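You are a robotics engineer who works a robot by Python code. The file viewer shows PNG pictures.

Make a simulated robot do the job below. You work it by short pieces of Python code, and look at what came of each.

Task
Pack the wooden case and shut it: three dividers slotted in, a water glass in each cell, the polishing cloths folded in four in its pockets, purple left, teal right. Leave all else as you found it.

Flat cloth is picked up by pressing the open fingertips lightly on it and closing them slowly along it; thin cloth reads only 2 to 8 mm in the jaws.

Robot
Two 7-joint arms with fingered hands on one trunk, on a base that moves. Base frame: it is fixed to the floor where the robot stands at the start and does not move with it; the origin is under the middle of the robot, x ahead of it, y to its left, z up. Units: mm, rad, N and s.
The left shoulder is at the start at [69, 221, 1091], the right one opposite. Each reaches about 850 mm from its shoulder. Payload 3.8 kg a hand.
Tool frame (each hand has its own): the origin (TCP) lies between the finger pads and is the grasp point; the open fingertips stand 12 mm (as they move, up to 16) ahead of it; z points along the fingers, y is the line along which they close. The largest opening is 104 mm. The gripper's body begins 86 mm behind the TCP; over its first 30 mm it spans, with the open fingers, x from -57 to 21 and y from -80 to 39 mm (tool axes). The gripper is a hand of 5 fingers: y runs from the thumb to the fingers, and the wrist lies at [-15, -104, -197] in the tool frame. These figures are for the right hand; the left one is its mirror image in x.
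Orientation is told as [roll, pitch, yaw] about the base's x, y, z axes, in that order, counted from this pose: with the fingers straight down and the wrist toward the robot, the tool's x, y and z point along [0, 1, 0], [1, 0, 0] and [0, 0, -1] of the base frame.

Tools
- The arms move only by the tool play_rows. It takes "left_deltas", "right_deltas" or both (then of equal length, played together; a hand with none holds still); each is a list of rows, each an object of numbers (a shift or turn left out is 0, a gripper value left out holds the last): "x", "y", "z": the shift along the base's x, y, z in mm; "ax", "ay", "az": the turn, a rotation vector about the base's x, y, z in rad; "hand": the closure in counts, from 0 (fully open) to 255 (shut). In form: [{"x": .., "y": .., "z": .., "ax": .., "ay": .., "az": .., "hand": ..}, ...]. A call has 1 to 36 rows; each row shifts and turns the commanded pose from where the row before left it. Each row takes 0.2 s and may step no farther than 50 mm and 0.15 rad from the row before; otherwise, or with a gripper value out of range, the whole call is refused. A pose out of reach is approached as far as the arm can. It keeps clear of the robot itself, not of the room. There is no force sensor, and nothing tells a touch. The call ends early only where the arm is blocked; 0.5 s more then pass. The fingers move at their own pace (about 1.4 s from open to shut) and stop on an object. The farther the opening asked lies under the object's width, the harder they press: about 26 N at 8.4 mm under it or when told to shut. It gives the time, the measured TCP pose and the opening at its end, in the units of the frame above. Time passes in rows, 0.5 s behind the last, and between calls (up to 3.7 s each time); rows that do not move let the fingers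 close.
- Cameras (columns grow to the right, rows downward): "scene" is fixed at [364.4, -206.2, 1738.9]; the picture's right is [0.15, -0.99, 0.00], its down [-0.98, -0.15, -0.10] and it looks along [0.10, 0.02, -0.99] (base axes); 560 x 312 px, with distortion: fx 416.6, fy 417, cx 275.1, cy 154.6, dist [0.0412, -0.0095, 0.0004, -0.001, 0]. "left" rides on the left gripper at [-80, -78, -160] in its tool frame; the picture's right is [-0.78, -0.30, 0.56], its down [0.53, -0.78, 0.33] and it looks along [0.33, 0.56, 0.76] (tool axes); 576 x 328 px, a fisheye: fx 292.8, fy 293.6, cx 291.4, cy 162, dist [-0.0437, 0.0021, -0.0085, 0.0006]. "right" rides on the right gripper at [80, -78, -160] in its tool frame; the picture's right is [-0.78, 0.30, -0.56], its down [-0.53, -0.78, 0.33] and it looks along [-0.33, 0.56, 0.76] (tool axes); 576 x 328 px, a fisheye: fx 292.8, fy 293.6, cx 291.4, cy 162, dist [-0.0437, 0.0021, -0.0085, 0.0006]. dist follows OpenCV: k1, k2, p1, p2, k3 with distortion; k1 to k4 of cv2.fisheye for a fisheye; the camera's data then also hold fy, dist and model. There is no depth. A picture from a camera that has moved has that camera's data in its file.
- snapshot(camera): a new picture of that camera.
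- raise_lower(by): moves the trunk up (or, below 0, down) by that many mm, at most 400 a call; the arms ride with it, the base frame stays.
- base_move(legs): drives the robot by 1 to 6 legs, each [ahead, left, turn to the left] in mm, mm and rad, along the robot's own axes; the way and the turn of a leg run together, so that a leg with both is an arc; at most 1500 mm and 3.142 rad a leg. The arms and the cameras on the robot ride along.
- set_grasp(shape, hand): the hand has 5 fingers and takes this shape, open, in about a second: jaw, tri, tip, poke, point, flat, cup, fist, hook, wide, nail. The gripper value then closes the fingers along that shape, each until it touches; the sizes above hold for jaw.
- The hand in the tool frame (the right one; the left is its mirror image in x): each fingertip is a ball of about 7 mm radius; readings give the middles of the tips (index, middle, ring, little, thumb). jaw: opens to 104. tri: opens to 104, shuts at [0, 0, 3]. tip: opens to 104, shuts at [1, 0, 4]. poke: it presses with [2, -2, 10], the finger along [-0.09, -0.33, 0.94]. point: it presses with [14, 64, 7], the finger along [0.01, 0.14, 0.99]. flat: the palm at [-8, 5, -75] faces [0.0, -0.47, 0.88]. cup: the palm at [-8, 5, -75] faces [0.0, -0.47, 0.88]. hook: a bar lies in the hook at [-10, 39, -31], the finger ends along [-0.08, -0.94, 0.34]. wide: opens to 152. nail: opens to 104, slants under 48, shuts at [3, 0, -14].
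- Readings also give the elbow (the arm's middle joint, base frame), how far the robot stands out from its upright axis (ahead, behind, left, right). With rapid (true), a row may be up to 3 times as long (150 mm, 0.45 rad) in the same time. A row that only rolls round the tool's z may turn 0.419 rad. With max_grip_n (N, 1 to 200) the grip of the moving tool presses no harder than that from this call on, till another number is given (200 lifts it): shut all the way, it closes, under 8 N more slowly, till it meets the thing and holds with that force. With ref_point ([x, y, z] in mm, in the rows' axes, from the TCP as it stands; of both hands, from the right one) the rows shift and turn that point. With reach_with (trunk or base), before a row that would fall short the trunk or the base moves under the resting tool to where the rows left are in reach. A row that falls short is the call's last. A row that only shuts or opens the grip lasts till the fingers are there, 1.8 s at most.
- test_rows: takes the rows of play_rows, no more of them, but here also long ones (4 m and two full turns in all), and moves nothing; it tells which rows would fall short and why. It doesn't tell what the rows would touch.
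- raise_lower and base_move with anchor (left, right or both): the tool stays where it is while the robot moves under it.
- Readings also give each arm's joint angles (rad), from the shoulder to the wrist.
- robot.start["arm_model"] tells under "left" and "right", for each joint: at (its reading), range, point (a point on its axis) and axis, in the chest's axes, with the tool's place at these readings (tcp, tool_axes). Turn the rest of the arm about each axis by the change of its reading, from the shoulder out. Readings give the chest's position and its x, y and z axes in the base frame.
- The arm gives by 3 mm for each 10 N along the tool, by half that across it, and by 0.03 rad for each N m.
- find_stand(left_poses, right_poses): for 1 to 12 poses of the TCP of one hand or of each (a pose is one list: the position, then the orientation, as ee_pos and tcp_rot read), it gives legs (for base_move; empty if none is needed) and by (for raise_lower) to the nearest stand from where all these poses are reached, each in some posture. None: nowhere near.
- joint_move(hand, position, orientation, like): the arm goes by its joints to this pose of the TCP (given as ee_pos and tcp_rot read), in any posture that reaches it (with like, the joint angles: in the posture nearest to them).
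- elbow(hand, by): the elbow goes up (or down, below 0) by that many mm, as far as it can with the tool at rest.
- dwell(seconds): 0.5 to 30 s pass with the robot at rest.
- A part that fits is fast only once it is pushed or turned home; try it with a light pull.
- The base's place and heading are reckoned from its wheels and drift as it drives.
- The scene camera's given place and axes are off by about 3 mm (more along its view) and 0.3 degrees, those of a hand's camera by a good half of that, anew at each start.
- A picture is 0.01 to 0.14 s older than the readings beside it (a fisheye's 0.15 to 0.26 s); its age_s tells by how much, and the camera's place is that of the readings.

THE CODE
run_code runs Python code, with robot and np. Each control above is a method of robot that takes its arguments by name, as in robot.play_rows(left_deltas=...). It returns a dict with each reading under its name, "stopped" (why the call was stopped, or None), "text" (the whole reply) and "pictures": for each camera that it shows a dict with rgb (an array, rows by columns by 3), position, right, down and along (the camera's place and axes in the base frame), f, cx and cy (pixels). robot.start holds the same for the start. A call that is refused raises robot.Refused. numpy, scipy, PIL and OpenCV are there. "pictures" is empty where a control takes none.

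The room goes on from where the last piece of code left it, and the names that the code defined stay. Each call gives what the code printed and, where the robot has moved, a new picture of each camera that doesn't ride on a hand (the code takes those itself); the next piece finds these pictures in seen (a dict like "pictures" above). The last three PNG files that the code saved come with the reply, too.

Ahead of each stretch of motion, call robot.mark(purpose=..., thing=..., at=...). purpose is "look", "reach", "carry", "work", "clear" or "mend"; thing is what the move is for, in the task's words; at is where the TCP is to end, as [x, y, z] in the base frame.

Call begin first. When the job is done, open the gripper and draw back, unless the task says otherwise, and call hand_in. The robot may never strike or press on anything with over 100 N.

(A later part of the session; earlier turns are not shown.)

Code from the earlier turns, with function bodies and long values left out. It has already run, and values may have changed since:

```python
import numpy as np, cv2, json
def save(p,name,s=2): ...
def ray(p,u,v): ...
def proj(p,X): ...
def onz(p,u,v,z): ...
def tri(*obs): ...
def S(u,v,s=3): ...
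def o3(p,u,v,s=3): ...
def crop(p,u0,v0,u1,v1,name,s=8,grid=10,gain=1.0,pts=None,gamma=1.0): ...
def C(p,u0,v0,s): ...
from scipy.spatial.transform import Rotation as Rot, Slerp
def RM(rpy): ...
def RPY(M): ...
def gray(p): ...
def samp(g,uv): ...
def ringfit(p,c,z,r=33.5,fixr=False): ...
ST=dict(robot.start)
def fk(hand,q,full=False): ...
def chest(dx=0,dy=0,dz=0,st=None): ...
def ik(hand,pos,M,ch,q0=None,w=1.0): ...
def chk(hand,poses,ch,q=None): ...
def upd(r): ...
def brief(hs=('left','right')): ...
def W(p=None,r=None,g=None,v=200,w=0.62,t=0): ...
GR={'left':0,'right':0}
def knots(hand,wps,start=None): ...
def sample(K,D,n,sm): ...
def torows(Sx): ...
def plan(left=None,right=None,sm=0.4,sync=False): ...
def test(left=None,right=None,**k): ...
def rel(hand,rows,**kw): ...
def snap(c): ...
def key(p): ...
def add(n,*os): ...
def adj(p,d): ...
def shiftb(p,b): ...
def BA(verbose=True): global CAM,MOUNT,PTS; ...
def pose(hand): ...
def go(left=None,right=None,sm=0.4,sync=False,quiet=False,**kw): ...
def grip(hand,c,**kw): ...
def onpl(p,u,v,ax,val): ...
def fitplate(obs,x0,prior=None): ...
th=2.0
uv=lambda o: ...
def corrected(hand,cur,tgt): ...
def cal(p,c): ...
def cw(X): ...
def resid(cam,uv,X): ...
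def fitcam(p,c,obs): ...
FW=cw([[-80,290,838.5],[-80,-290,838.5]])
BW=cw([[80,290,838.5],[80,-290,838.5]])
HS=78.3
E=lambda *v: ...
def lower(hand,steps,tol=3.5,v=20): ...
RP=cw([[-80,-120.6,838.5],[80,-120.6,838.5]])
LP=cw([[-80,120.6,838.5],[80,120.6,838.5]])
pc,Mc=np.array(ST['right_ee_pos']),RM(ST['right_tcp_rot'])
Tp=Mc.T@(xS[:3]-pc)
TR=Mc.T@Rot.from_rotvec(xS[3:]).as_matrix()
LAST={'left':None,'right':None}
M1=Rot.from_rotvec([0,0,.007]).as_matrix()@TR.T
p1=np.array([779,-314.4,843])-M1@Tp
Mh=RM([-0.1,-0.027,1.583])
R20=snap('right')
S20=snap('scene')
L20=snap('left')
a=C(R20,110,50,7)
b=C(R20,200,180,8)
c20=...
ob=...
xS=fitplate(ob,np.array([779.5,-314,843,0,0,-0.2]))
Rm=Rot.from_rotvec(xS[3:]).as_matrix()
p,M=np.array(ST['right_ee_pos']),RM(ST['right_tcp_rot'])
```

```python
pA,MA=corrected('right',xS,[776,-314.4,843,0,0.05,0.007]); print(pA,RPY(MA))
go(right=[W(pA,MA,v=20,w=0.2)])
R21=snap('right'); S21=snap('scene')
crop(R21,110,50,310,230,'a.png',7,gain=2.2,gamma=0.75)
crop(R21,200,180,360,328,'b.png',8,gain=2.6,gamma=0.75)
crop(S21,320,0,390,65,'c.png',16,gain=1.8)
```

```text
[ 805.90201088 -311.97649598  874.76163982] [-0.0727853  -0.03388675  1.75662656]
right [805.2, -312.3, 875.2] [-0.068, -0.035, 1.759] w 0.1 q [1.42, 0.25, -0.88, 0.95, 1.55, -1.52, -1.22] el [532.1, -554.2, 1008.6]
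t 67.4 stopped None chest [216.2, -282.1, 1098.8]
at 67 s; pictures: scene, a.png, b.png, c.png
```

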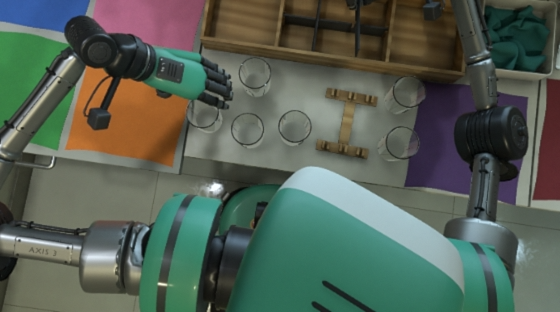

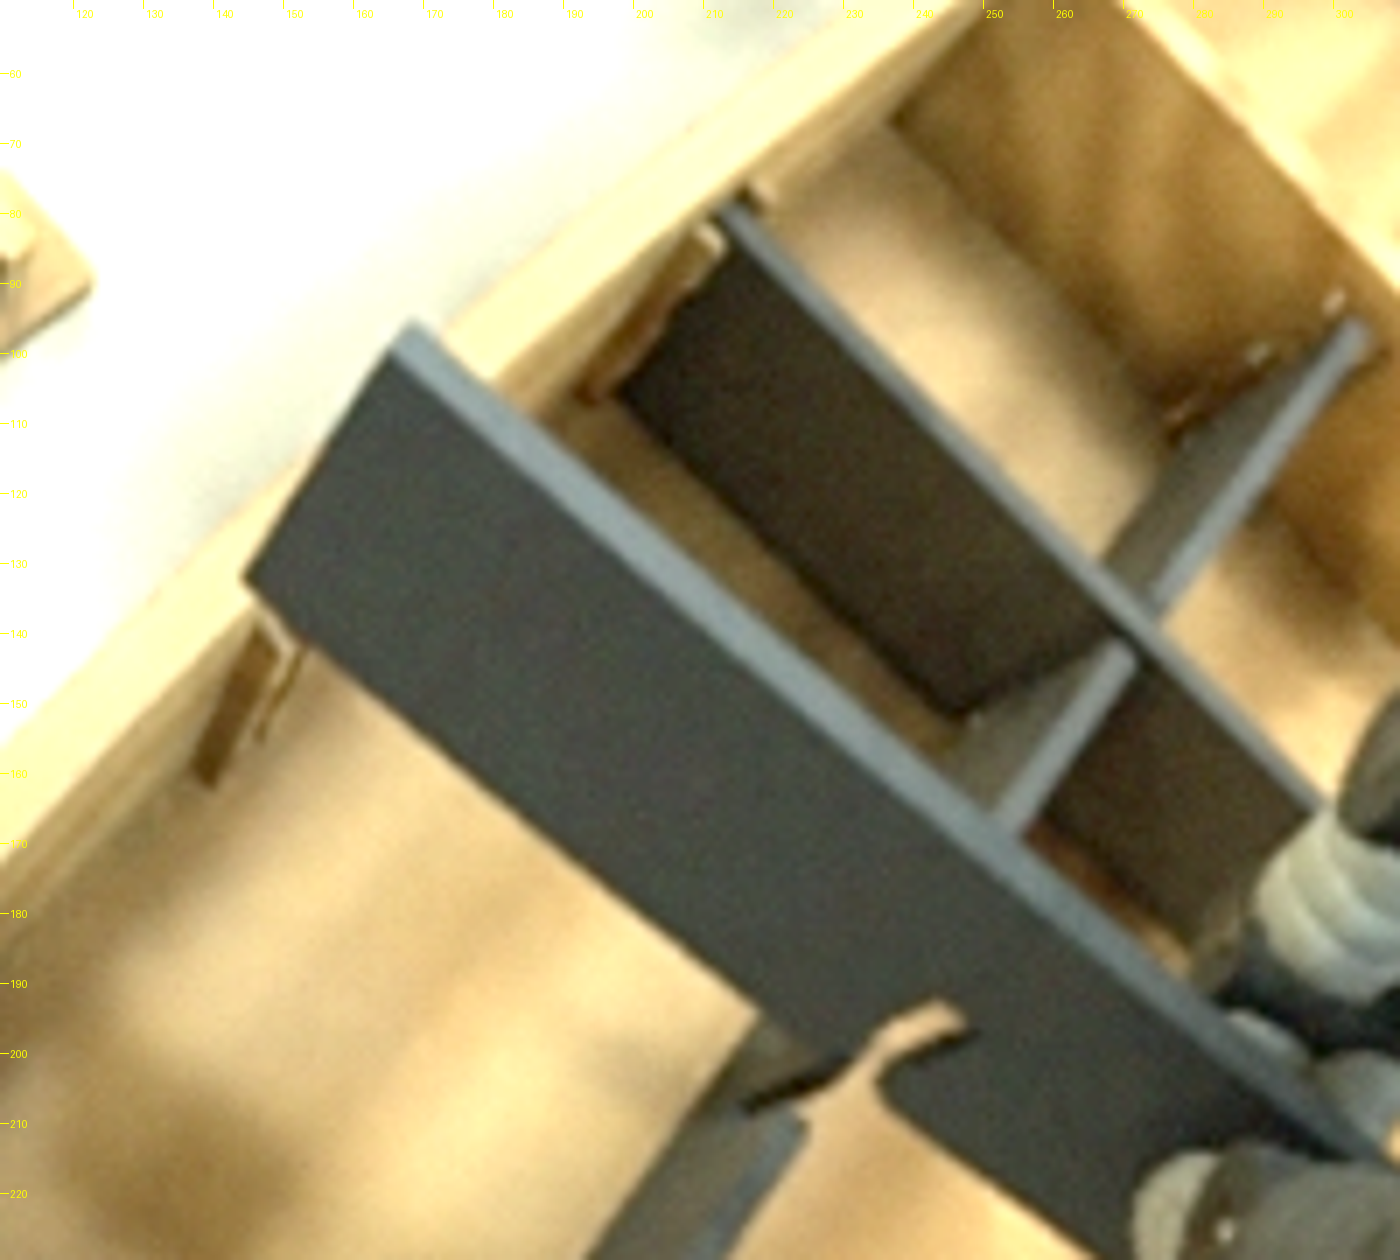

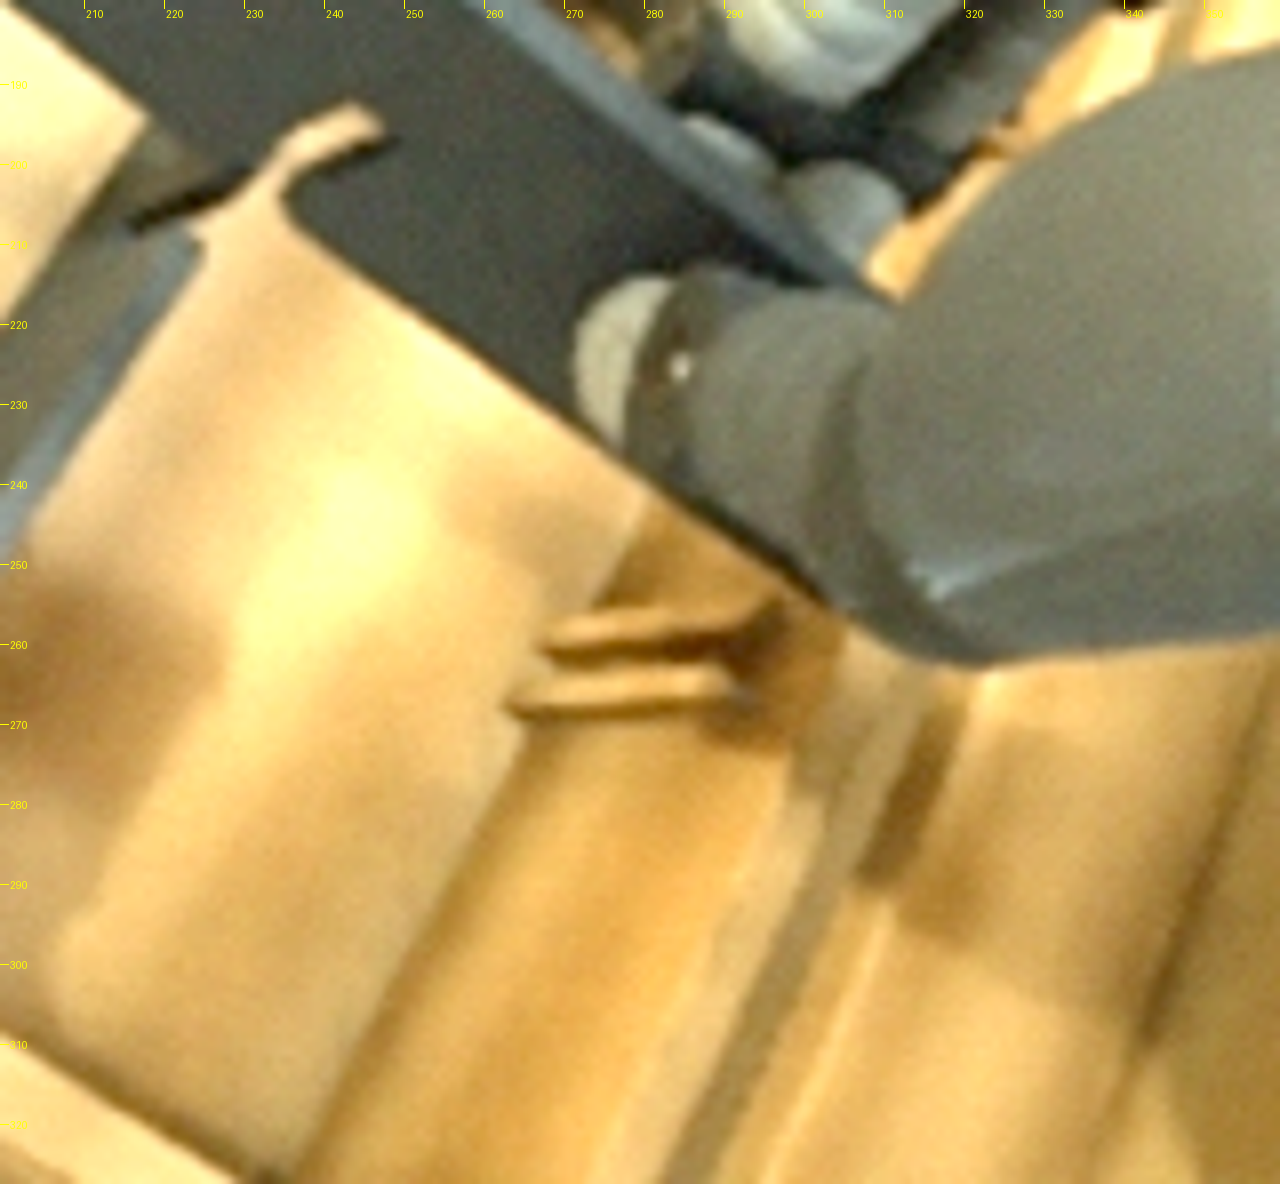

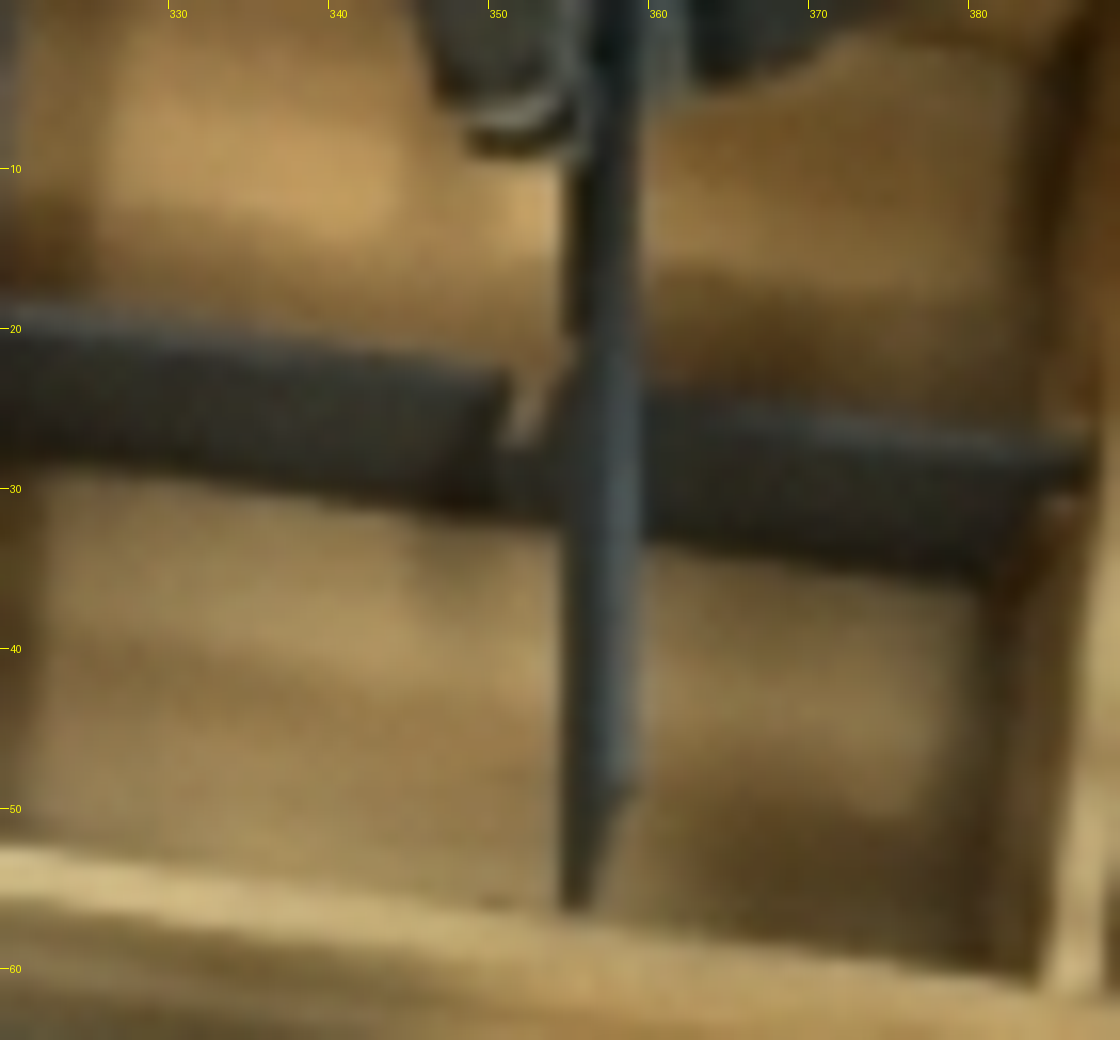

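```python
print(ST['right_fingertips'])
a=C(R21,110,50,7); b=C(R21,200,180,8); s=C(S21,320,0,16)
c21=fitcam(R21,'right',[(a(0,868),FW),(a(965,0),FW),(b(0,1030),RP),(b(235,1182),RP),(b(845,630),BW),(b(590,1182),BW),(a(1120,0),LP),(a(1400,290),LP),(a(290,648),[703.5,-321,830]),(b(640,652),E([856,-314,786],[856,-314,830]))])
ob=[(c21,uv(a(390,348)),[-HS,-th,45],1),(c21,uv(a(414,320)),[-HS,th,45],1),(c21,uv(a(241,578)),[-HS,-th,0],1),(c21,uv(a(760,1012)),E([-HS,-th,0],[HS,-th,0]),1),(c21,uv(b(650,480)),E([-HS,-th,0],[HS,-th,0]),1),(c21,uv(b(820,607)),E([-HS,-th,0],[HS,-th,0]),1),(c21,uv(a(1395,1160)),E([-HS,th,45],[HS,th,45]),1),(c21,uv(a(960,1020)),[0,-th,22.5],.5),
(CAM['sc'],uv(s(573,912)),[-HS,0,0],1),(CAM['sc'],uv(s(625,785)),[-HS,0,45],1),(CAM['sc'],uv(s(625,400)),E([-HS,0,45],[HS,0,45]),1.5)]
xS=fitplate(ob,np.array([779.5,-314,843,0,0,0.1])); print(xS.round(3))
Rm=Rot.from_rotvec(xS[3:]).as_matrix()
for X in ([-HS,0,0],[HS,0,0],[-HS,0,45],[HS,0,45],[0,0,0]): print(X,(Rm@X+xS[:3]).round(1))
p,M=np.array(ST['right_ee_pos']),RM(ST['right_tcp_rot'])
for t in ST['right_fingertips']: print('tip in plate',(Rm.T@(p+M@t-xS[:3])).round(1),(p+M@t).round(1))
r=upd(robot.dwell(seconds=1.0)); print(ST['right_fingertips'],ST['time_s'])
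R22=snap('right'); crop(R22,110,50,310,230,'a.png',7,gain=2.2,gamma=0.75)
```

```text
[[6.6, 6.5, 4.4], [-8.6, 6.3, 4.4], [-25.1, -4.7, -64.5], [-36.8, -5.6, -68.8], [-2.2, -5.4, 2.9]]
cam res [ 0.4  0.1 -0.1  0.5  0.8 -0.7  0.  -0.3 -0.7 -1.1 -1.1] corr [-0.806 -0.125 -1.154 -0.004 -0.002  0.004]
res [-0.5  0.2  0.2 -0.2 -0.1 -0.   0.3 -0.6  0.3  0.2 -0.2  0.2 -0.4 -0.2 -0.3 -0.8  0. ]
[ 775.93  -317.731  844.813   -0.03     0.053    0.116]
[-78.3, 0, 0] [ 698.3 -326.7  849.1]
[78.3, 0, 0] [ 853.6 -308.8  840.5]
[-78.3, 0, 45] [ 700.6 -325.2  894. ]
[78.3, 0, 45] [ 855.9 -307.3  885.5]
[0, 0, 0] [ 775.9 -317.7  844.8]
tip in plate [21.5  7.5 27.2] [ 797.8 -306.9  870.6]
tip in plate [36.6  8.3 29.1] [ 812.7 -304.3  871.6]
tip in plate [45.5 -6.1 98.7] [ 826.8 -315.3  941.1]
tip in plate [ 56.6  -6.5 104.4] [ 838.2 -314.2  946.1]
tip in plate [30.9 -3.9 29.1] [ 808.5 -317.1  872.3]
[[6.6, 6.5, 4.4], [-8.6, 6.3, 4.4], [-25.1, -4.7, -64.5], [-36.8, -5.6, -68.8], [-2.2, -5.4, 2.9]] 68.4
at 68 s; pictures: scene, a.png
```

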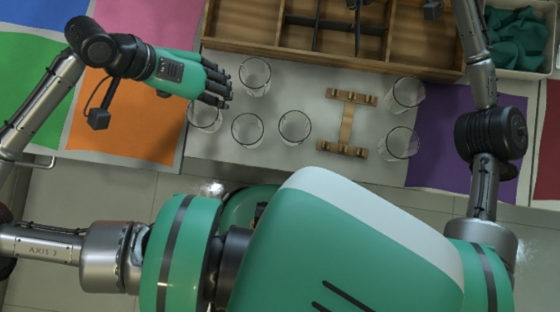

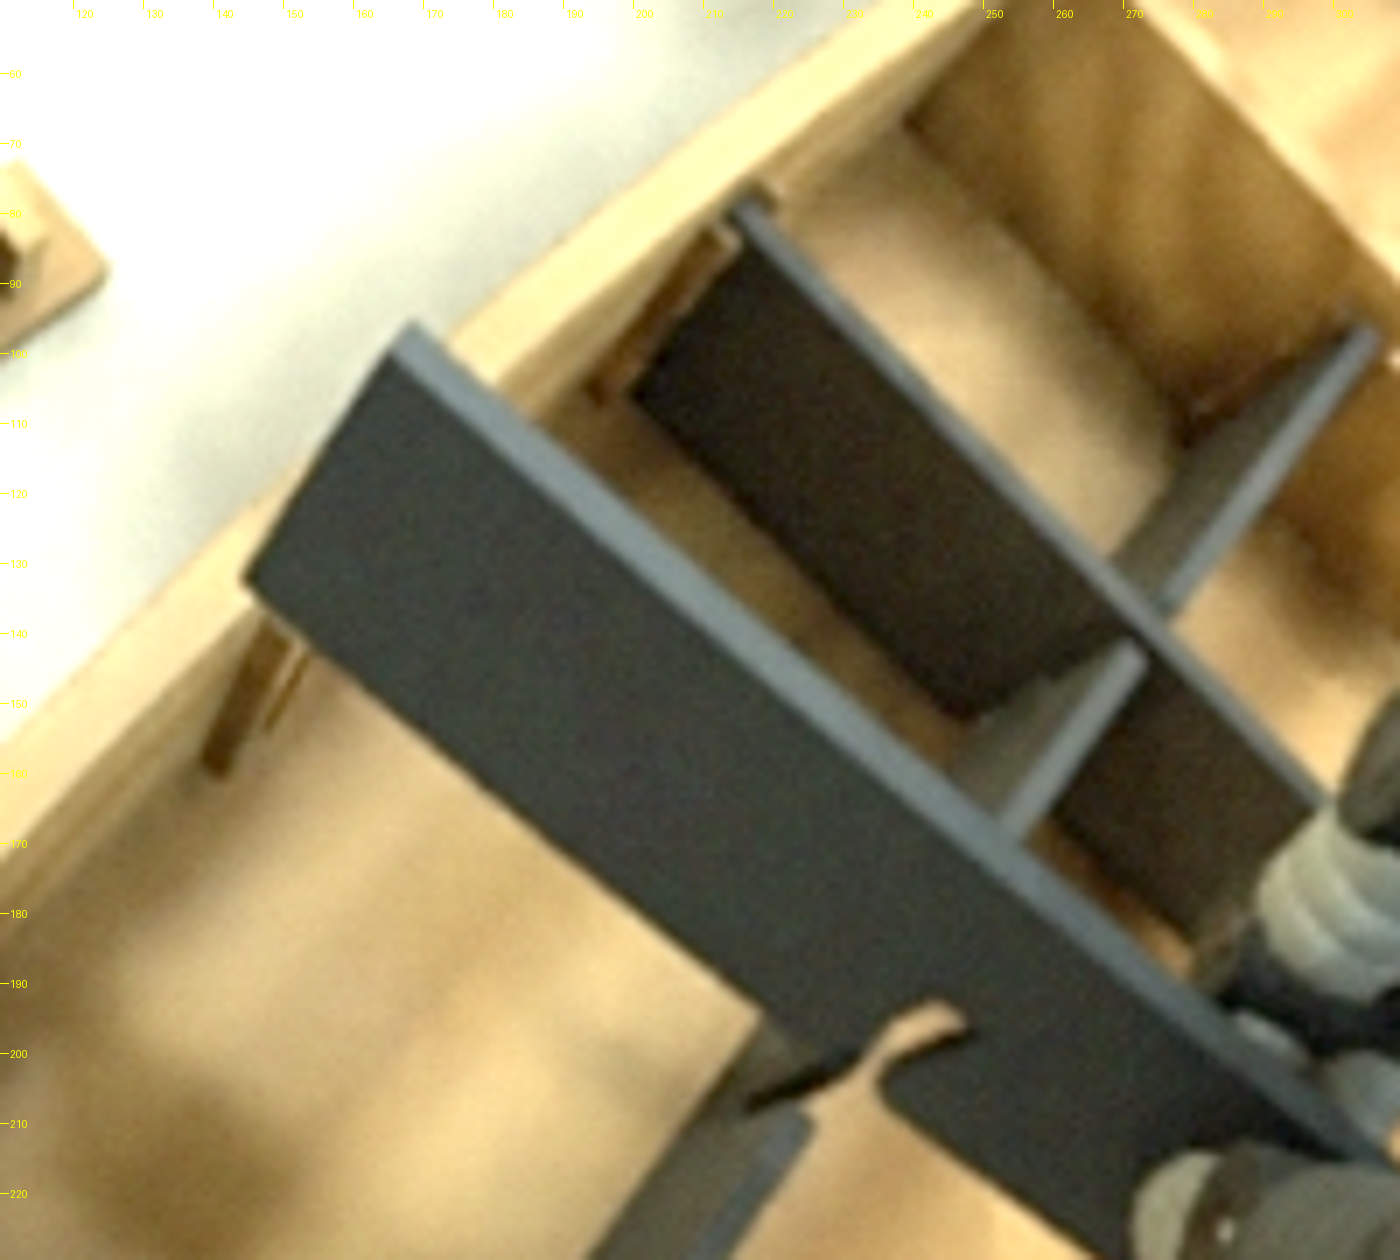

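```python
pA,MA=corrected('right',xS,[776.3,-314.4,841.5,0,0.045,0.007]); print(pA,RPY(MA))
go(right=[W(pA,MA,v=20,w=0.15),W(t=0.4)])
R23=snap('right'); S23=snap('scene'); print(ST['right_fingertips'])
crop(R23,110,50,310,230,'a.png',7,gain=2.2,gamma=0.75)
crop(R23,200,180,360,328,'b.png',8,gain=2.6,gamma=0.75)
crop(S23,320,0,390,65,'c.png',16,gain=1.8)
```

```text
[ 806.15177901 -312.79130614  871.99966785] [-0.08233883 -0.06076456  1.64892357]
right [804.6, -314.0, 871.7] [-0.083, -0.064, 1.647] w 0.1 q [1.37, 0.3, -0.86, 1.07, 1.52, -1.44, -1.1] el [524.8, -567.5, 996.0]
t 70.1 stopped None chest [216.2, -282.0, 1098.8]
[[5.6, 6.0, 4.0], [-9.0, 5.9, 4.1], [-25.1, -4.7, -64.5], [-36.8, -5.6, -68.8], [-1.6, -7.4, 2.9]]
at 70 s; pictures: scene, a.png, b.png, c.png
```

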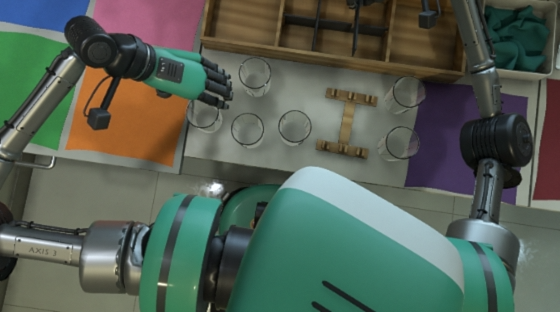

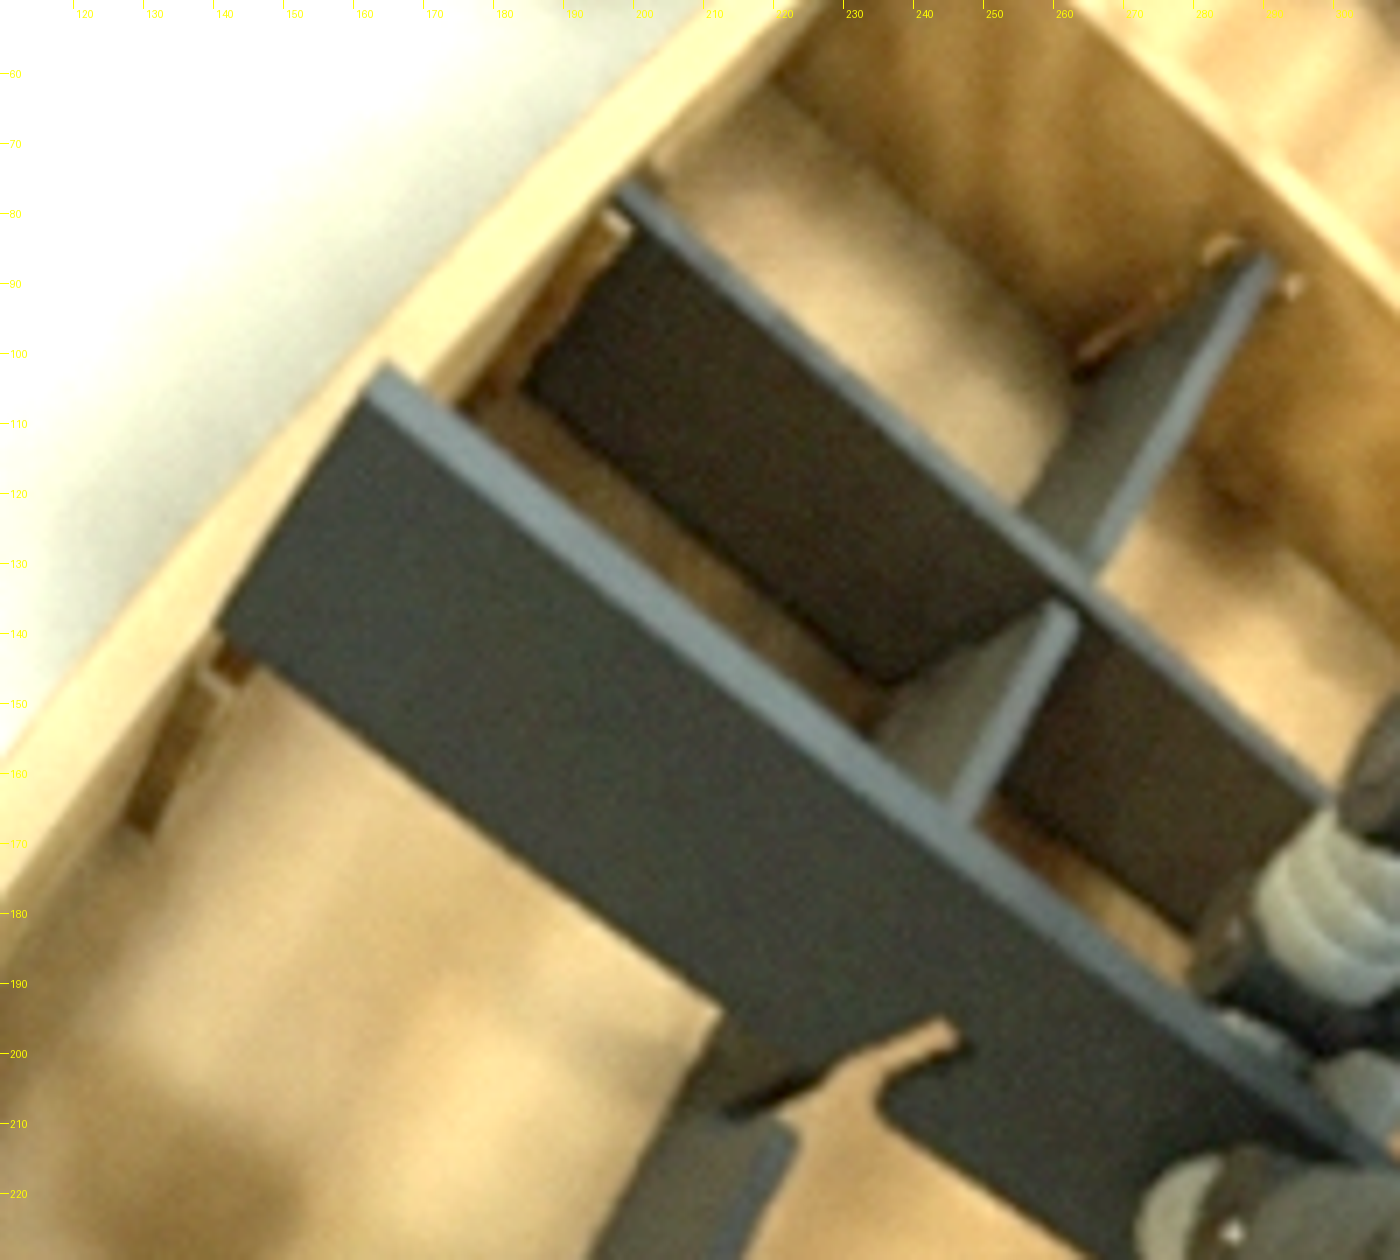

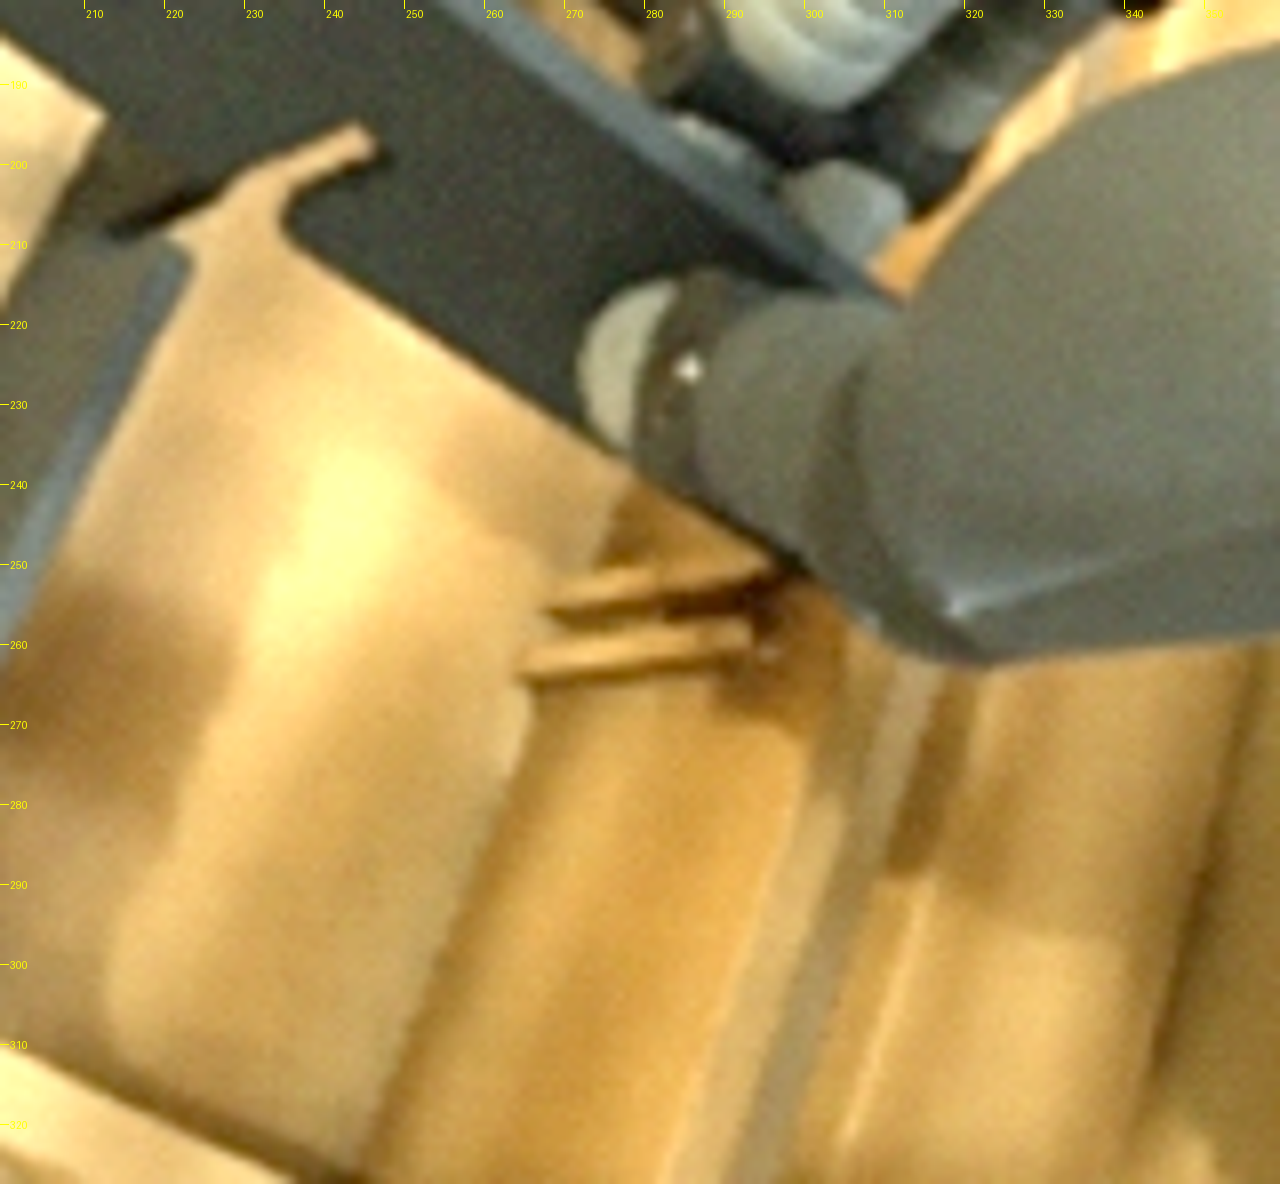

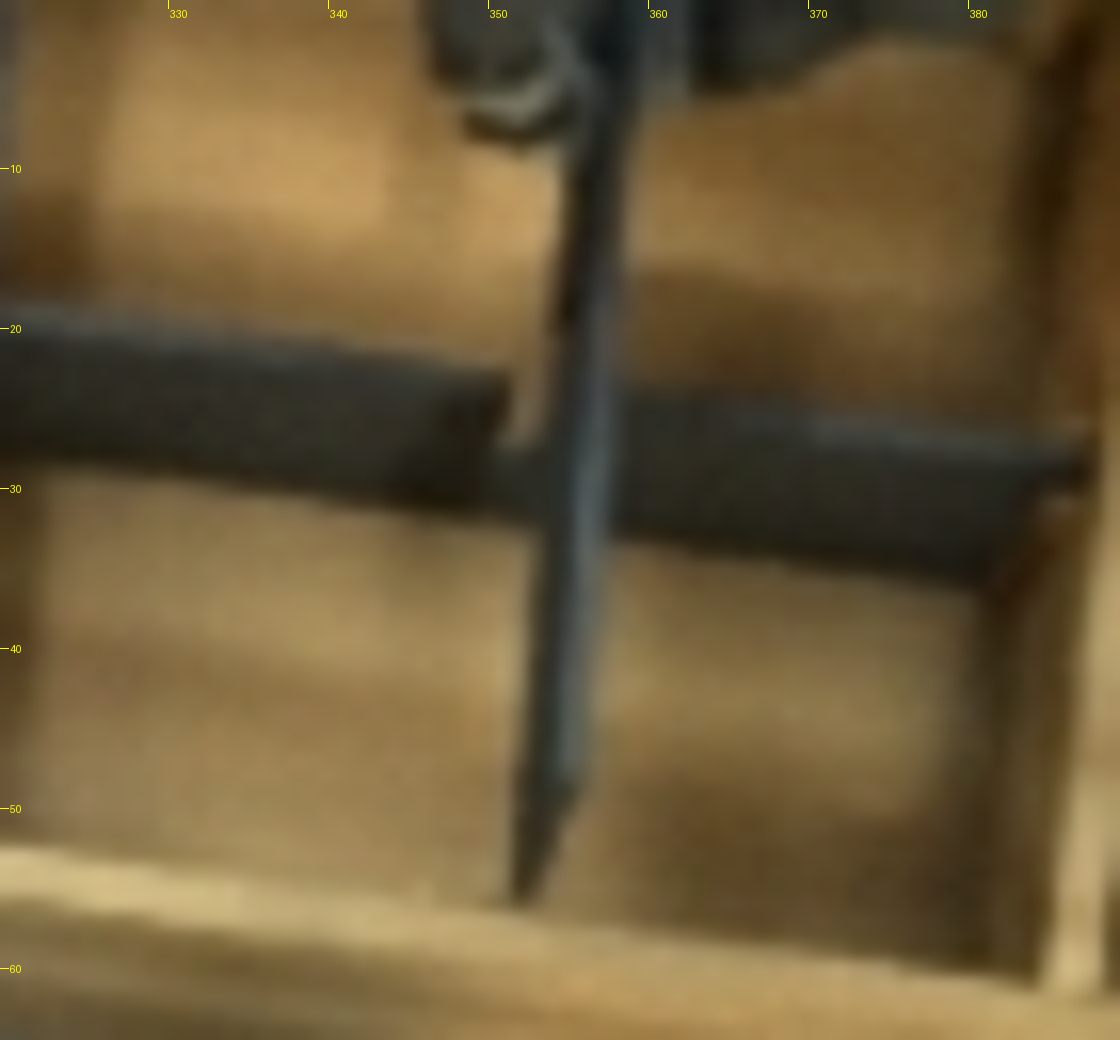

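```python
def torows(Sx):
    rows=[]
    for a,b in zip(Sx[:-1],Sx[1:]):
        d=b[0]-a[0]; w=Rot.from_matrix(b[1]@a[1].T).as_rotvec()
        r=dict(x=float(d[0]),y=float(d[1]),z=float(d[2]),ax=float(w[0]),ay=float(w[1]),az=float(w[2]))
        if int(round(b[2]))!=int(round(a[2])): r['hand']=int(round(b[2]))
        rows.append(r)
    return rows
def go(left=None,right=None,sm=0.4,sync=False,quiet=False,**kw):
    pl=plan(left,right,sm,sync); rows={hd:torows(Sx) for hd,Sx in pl.items()}
    n=len(next(iter(rows.values())))
    for i in range(0,n,36):
        r=upd(robot.play_rows(**{hd+'_deltas':v[i:i+36] for hd,v in rows.items()},**kw))
        for hd,v in rows.items(): GR[hd]=int(round(pl[hd][min(i+36,n)][2])); LAST[hd]=pl[hd][min(i+36,n)][:2]
        if r['stopped']:
            print('STOPPED',r['text'])
            for hd in rows: LAST[hd]=None
            break
    if not quiet: brief(list(rows))
    return r
a=C(R23,110,50,7); b=C(R23,200,180,8); s=C(S23,320,0,16)
c23=fitcam(R23,'right',[(a(0,898),FW),(a(805,0),FW),(b(0,1045),RP),(b(300,1182),RP),(b(848,635),BW),(b(655,1182),BW),(a(1075,0),LP),(a(1400,310),LP),(a(232,692),[703.5,-321,830]),(b(660,607),E([856,-314,786],[856,-314,830]))])
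ob=[(c23,uv(a(365,397)),[-HS,-th,45],1),(c23,uv(a(386,361)),[-HS,th,45],1),(c23,uv(a(213,628)),[-HS,-th,0],1),(c23,uv(a(722,1010)),E([-HS,-th,0],[HS,-th,0]),1),(c23,uv(b(625,463)),E([-HS,-th,0],[HS,-th,0]),1),(c23,uv(b(770,560)),E([-HS,-th,0],[HS,-th,0]),1),(c23,uv(a(1400,1160)),E([-HS,th,45],[HS,th,45]),1),(c23,uv(a(958,1035)),[0,-th,22.5],.5),
(CAM['sc'],uv(s(522,903)),[-HS,0,0],1),(CAM['sc'],uv(s(572,780)),[-HS,0,45],1),(CAM['sc'],uv(s(600,400)),E([-HS,0,45],[HS,0,45]),1.5)]
xS=fitplate(ob,np.array([779.5,-314,843,0,0,0.1])); print(xS.round(3))
Rm=Rot.from_rotvec(xS[3:]).as_matrix()
for X in ([-HS,0,0],[HS,0,0],[0,0,0]): print(X,(Rm@X+xS[:3]).round(1))
pA,MA=corrected('right',xS,[777.3,-314.4,841,0,0.045,0.007]); print(pA,RPY(MA))
go(right=[W(pA,MA,v=12,w=0.12),W(pA+[0,0,-3.5],v=12),W(pA+[2.3,0,-4],v=10),W(t=0.4)])
R24=snap('right'); S24=snap('scene'); print(ST['right_fingertips'])
crop(R24,110,50,310,230,'a.png',7,gain=2.2,gamma=0.75)
crop(R24,200,180,360,328,'b.png',8,gain=2.6,gamma=0.75)
crop(S24,320,0,390,65,'c.png',16,gain=1.8)
```

```text
cam res [ 0.8 -0.3  0.7 -0.1  0.1  0.2 -0.1  0.2 -1.4 -0.8 -1.2] corr [-0.18   0.316 -2.288 -0.002 -0.002 -0.003]
res [-0.5 -0.1  0.4  0.3  0.1 -0.3 -0.1 -0.4  0.2  0.3 -0.2  0.3 -0.2  0.1 -0.  -0.4  0.1]
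[ 778.181 -316.355  840.206   -0.025    0.037    0.059]
[-78.3, 0, 0] [ 700.1 -320.9  843.2]
[78.3, 0, 0] [ 856.3 -311.8  837.2]
[0, 0, 0] [ 778.2 -316.4  840.2]
[ 805.00102786 -313.52048357  872.5059674 ] [-0.07599714 -0.08669195  1.59559387]
right [808.3, -312.5, 869.9] [-0.084, -0.083, 1.599] w 0.1 q [1.34, 0.32, -0.85, 1.09, 1.52, -1.4, -1.06] el [523.2, -574.8, 988.0]
t 72.2 stopped None chest [216.3, -282.0, 1098.8]
[[6.2, 6.1, 3.2], [-9.5, 6.6, 5.5], [-25.1, -4.7, -64.5], [-36.8, -5.6, -68.8], [-1.7, -5.7, 2.5]]
at 72 s; pictures: scene, a.png, b.png, c.png
```

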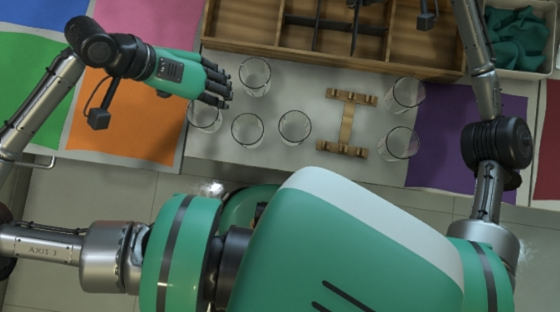

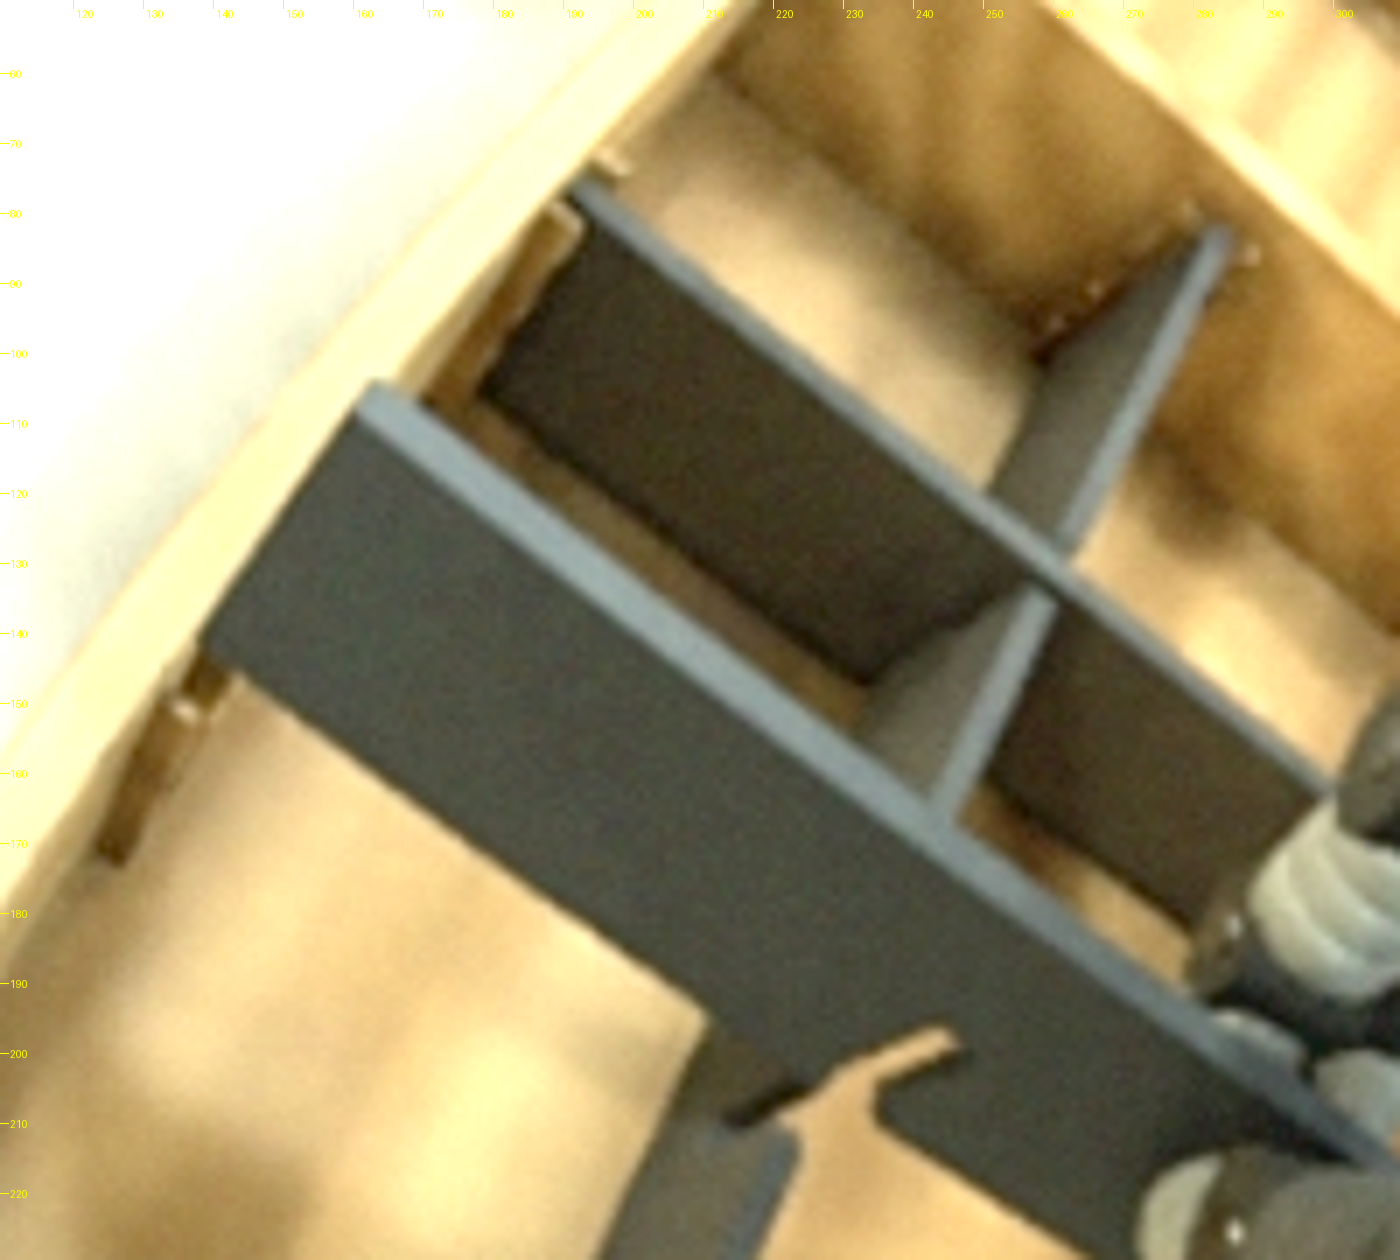

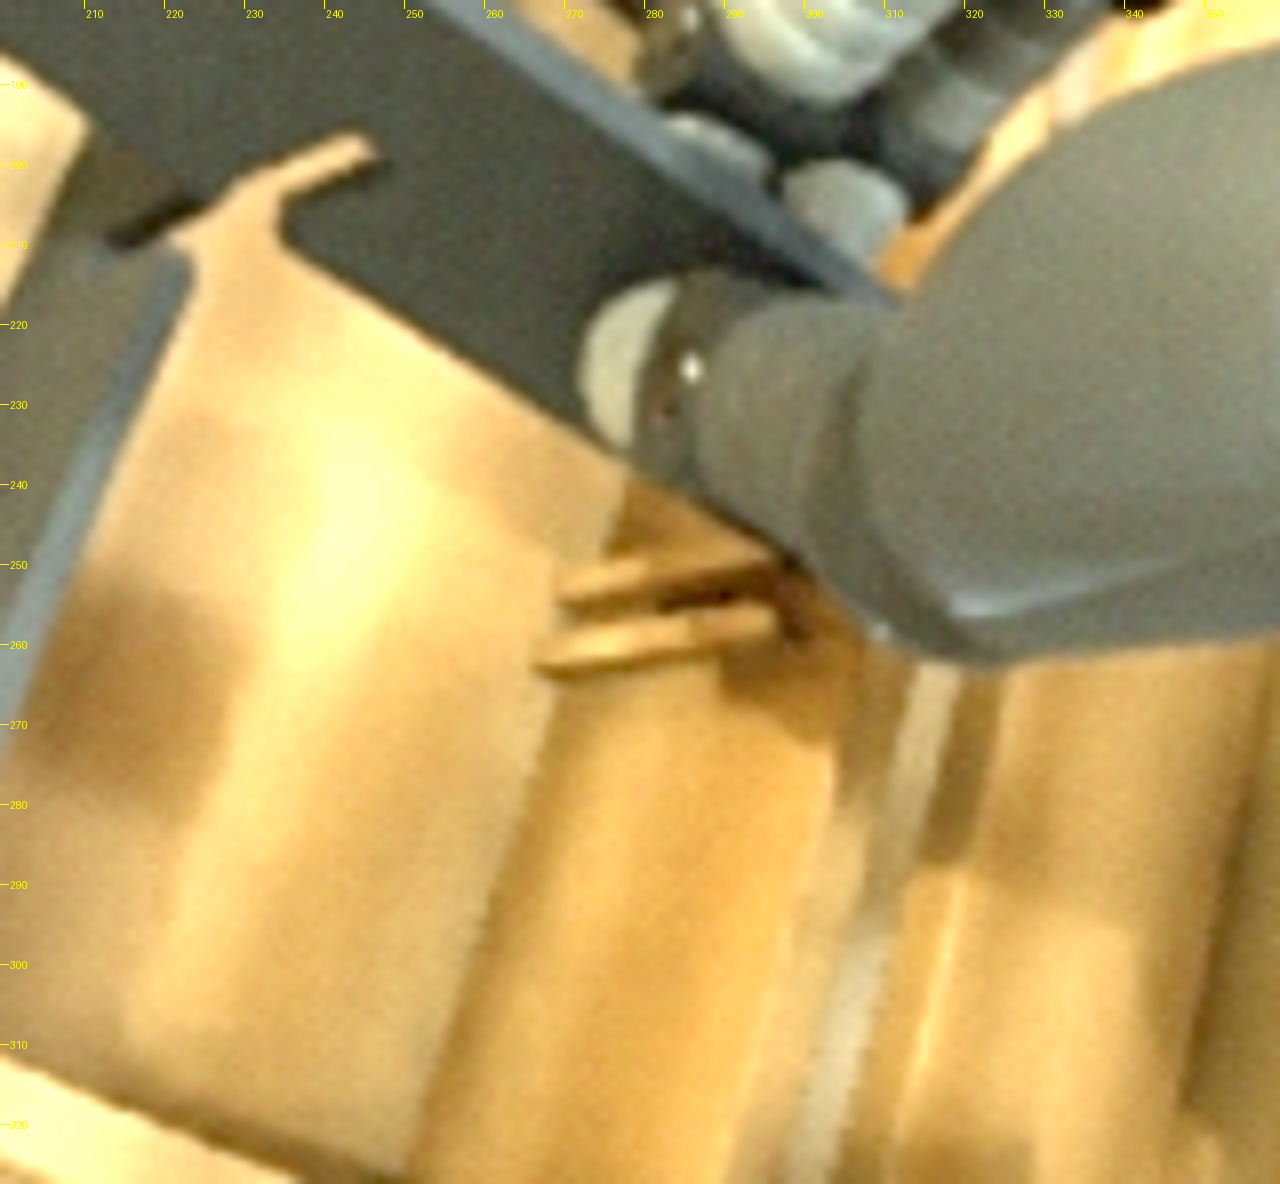

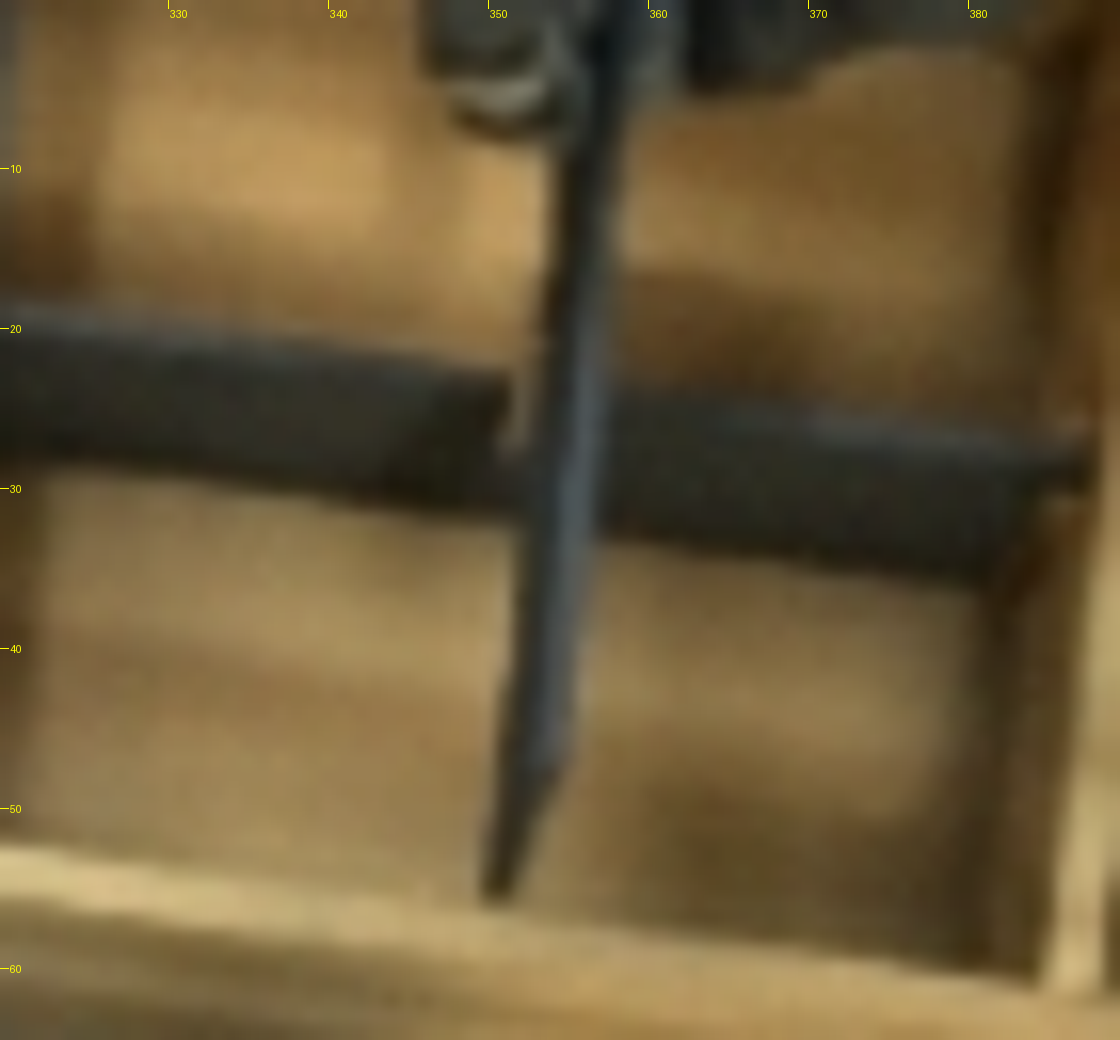

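```python
a=C(R24,110,50,7); b=C(R24,200,180,8); s=C(S24,320,0,16)
c24=fitcam(R24,'right',[(a(0,915),FW),(a(742,0),FW),(b(0,1052),RP),(b(305,1182),RP),(b(868,650),BW),(b(715,1182),BW),(a(1040,0),LP),(a(1400,315),LP),(a(200,720),[703.5,-321,830]),(b(690,597),E([856,-314,786],[856,-314,830]))])
ob=[(c24,uv(a(353,413)),[-HS,-th,45],1),(c24,uv(a(375,379)),[-HS,th,45],1),(c24,uv(a(197,643)),[-HS,-th,0],1),(c24,uv(a(708,1017)),E([-HS,-th,0],[HS,-th,0]),1),(c24,uv(b(628,465)),E([-HS,-th,0],[HS,-th,0]),1),(c24,uv(b(770,555)),E([-HS,-th,0],[HS,-th,0]),1),(c24,uv(a(1400,1160)),E([-HS,th,45],[HS,th,45]),1),(c24,uv(a(955,1042)),[0,-th,22.5],.5),
(CAM['sc'],uv(s(497,900)),[-HS,0,0],1),(CAM['sc'],uv(s(552,765)),[-HS,0,45],1),(CAM['sc'],uv(s(587,400)),E([-HS,0,45],[HS,0,45]),1.5)]
xS=fitplate(ob,np.array([779.5,-314,843,0,0,0.1])); print(xS.round(3))
Rm=Rot.from_rotvec(xS[3:]).as_matrix()
for X in ([-HS,0,0],[HS,0,0],[0,0,0]): print(X,(Rm@X+xS[:3]).round(1))
pA,MA=corrected('right',xS,[779.6,-314.4,xS[2]-0.5,0,xS[4],0.007]); pB,MB=corrected('right',xS,[779.5,-314.4,832.5,0,0.01,0.007]); print(pA,RPY(MA),pB)
go(right=[W(pA,MA,v=10,w=0.1),W(pB,MB,v=10,w=.1),W(t=0.4)])
R25=snap('right'); S25=snap('scene'); print(ST['right_fingertips'])
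crop(R25,110,50,310,230,'a.png',7,gain=2.2,gamma=0.75)
crop(R25,200,180,360,328,'b.png',8,gain=2.6,gamma=0.75)
crop(S25,320,0,390,65,'c.png',16,gain=1.8)
```

```text
cam res [ 0.9 -0.4 -0.   0.2 -0.2  0.   0.2  0.1 -0.9 -0.5 -0.7] corr [-0.757  0.903 -1.387 -0.    -0.003 -0.001]
res [-0.3  0.1  0.3  0.1  0.  -0.1  0.3 -0.4  0.1  0.3 -0.3  0.2 -0.   0.3  0.1  0.2 -0.1]
[ 778.347 -315.153  836.748   -0.011    0.059    0.037]
[-78.3, 0, 0] [ 700.2 -318.   841.4]
[78.3, 0, 0] [ 856.5 -312.3  832.1]
[0, 0, 0] [ 778.3 -315.2  836.7]
[ 808.99819553 -313.60166185  868.57764546] [-0.07928244 -0.09580883  1.56634498] [ 807.28421714 -313.60736665  866.22720731]
right [806.7, -314.0, 866.2] [-0.121, -0.1, 1.573] w 0.1 q [1.3, 0.35, -0.84, 1.18, 1.49, -1.35, -1.04] el [510.4, -583.5, 982.8]
t 74.1 stopped None chest [216.2, -282.0, 1098.8]
[[8.6, 5.8, 3.2], [-10.5, 6.2, 4.6], [-25.1, -4.7, -64.5], [-36.8, -5.6, -68.8], [-1.7, -5.7, 2.5]]
at 74 s; pictures: scene, a.png, b.png, c.png
```

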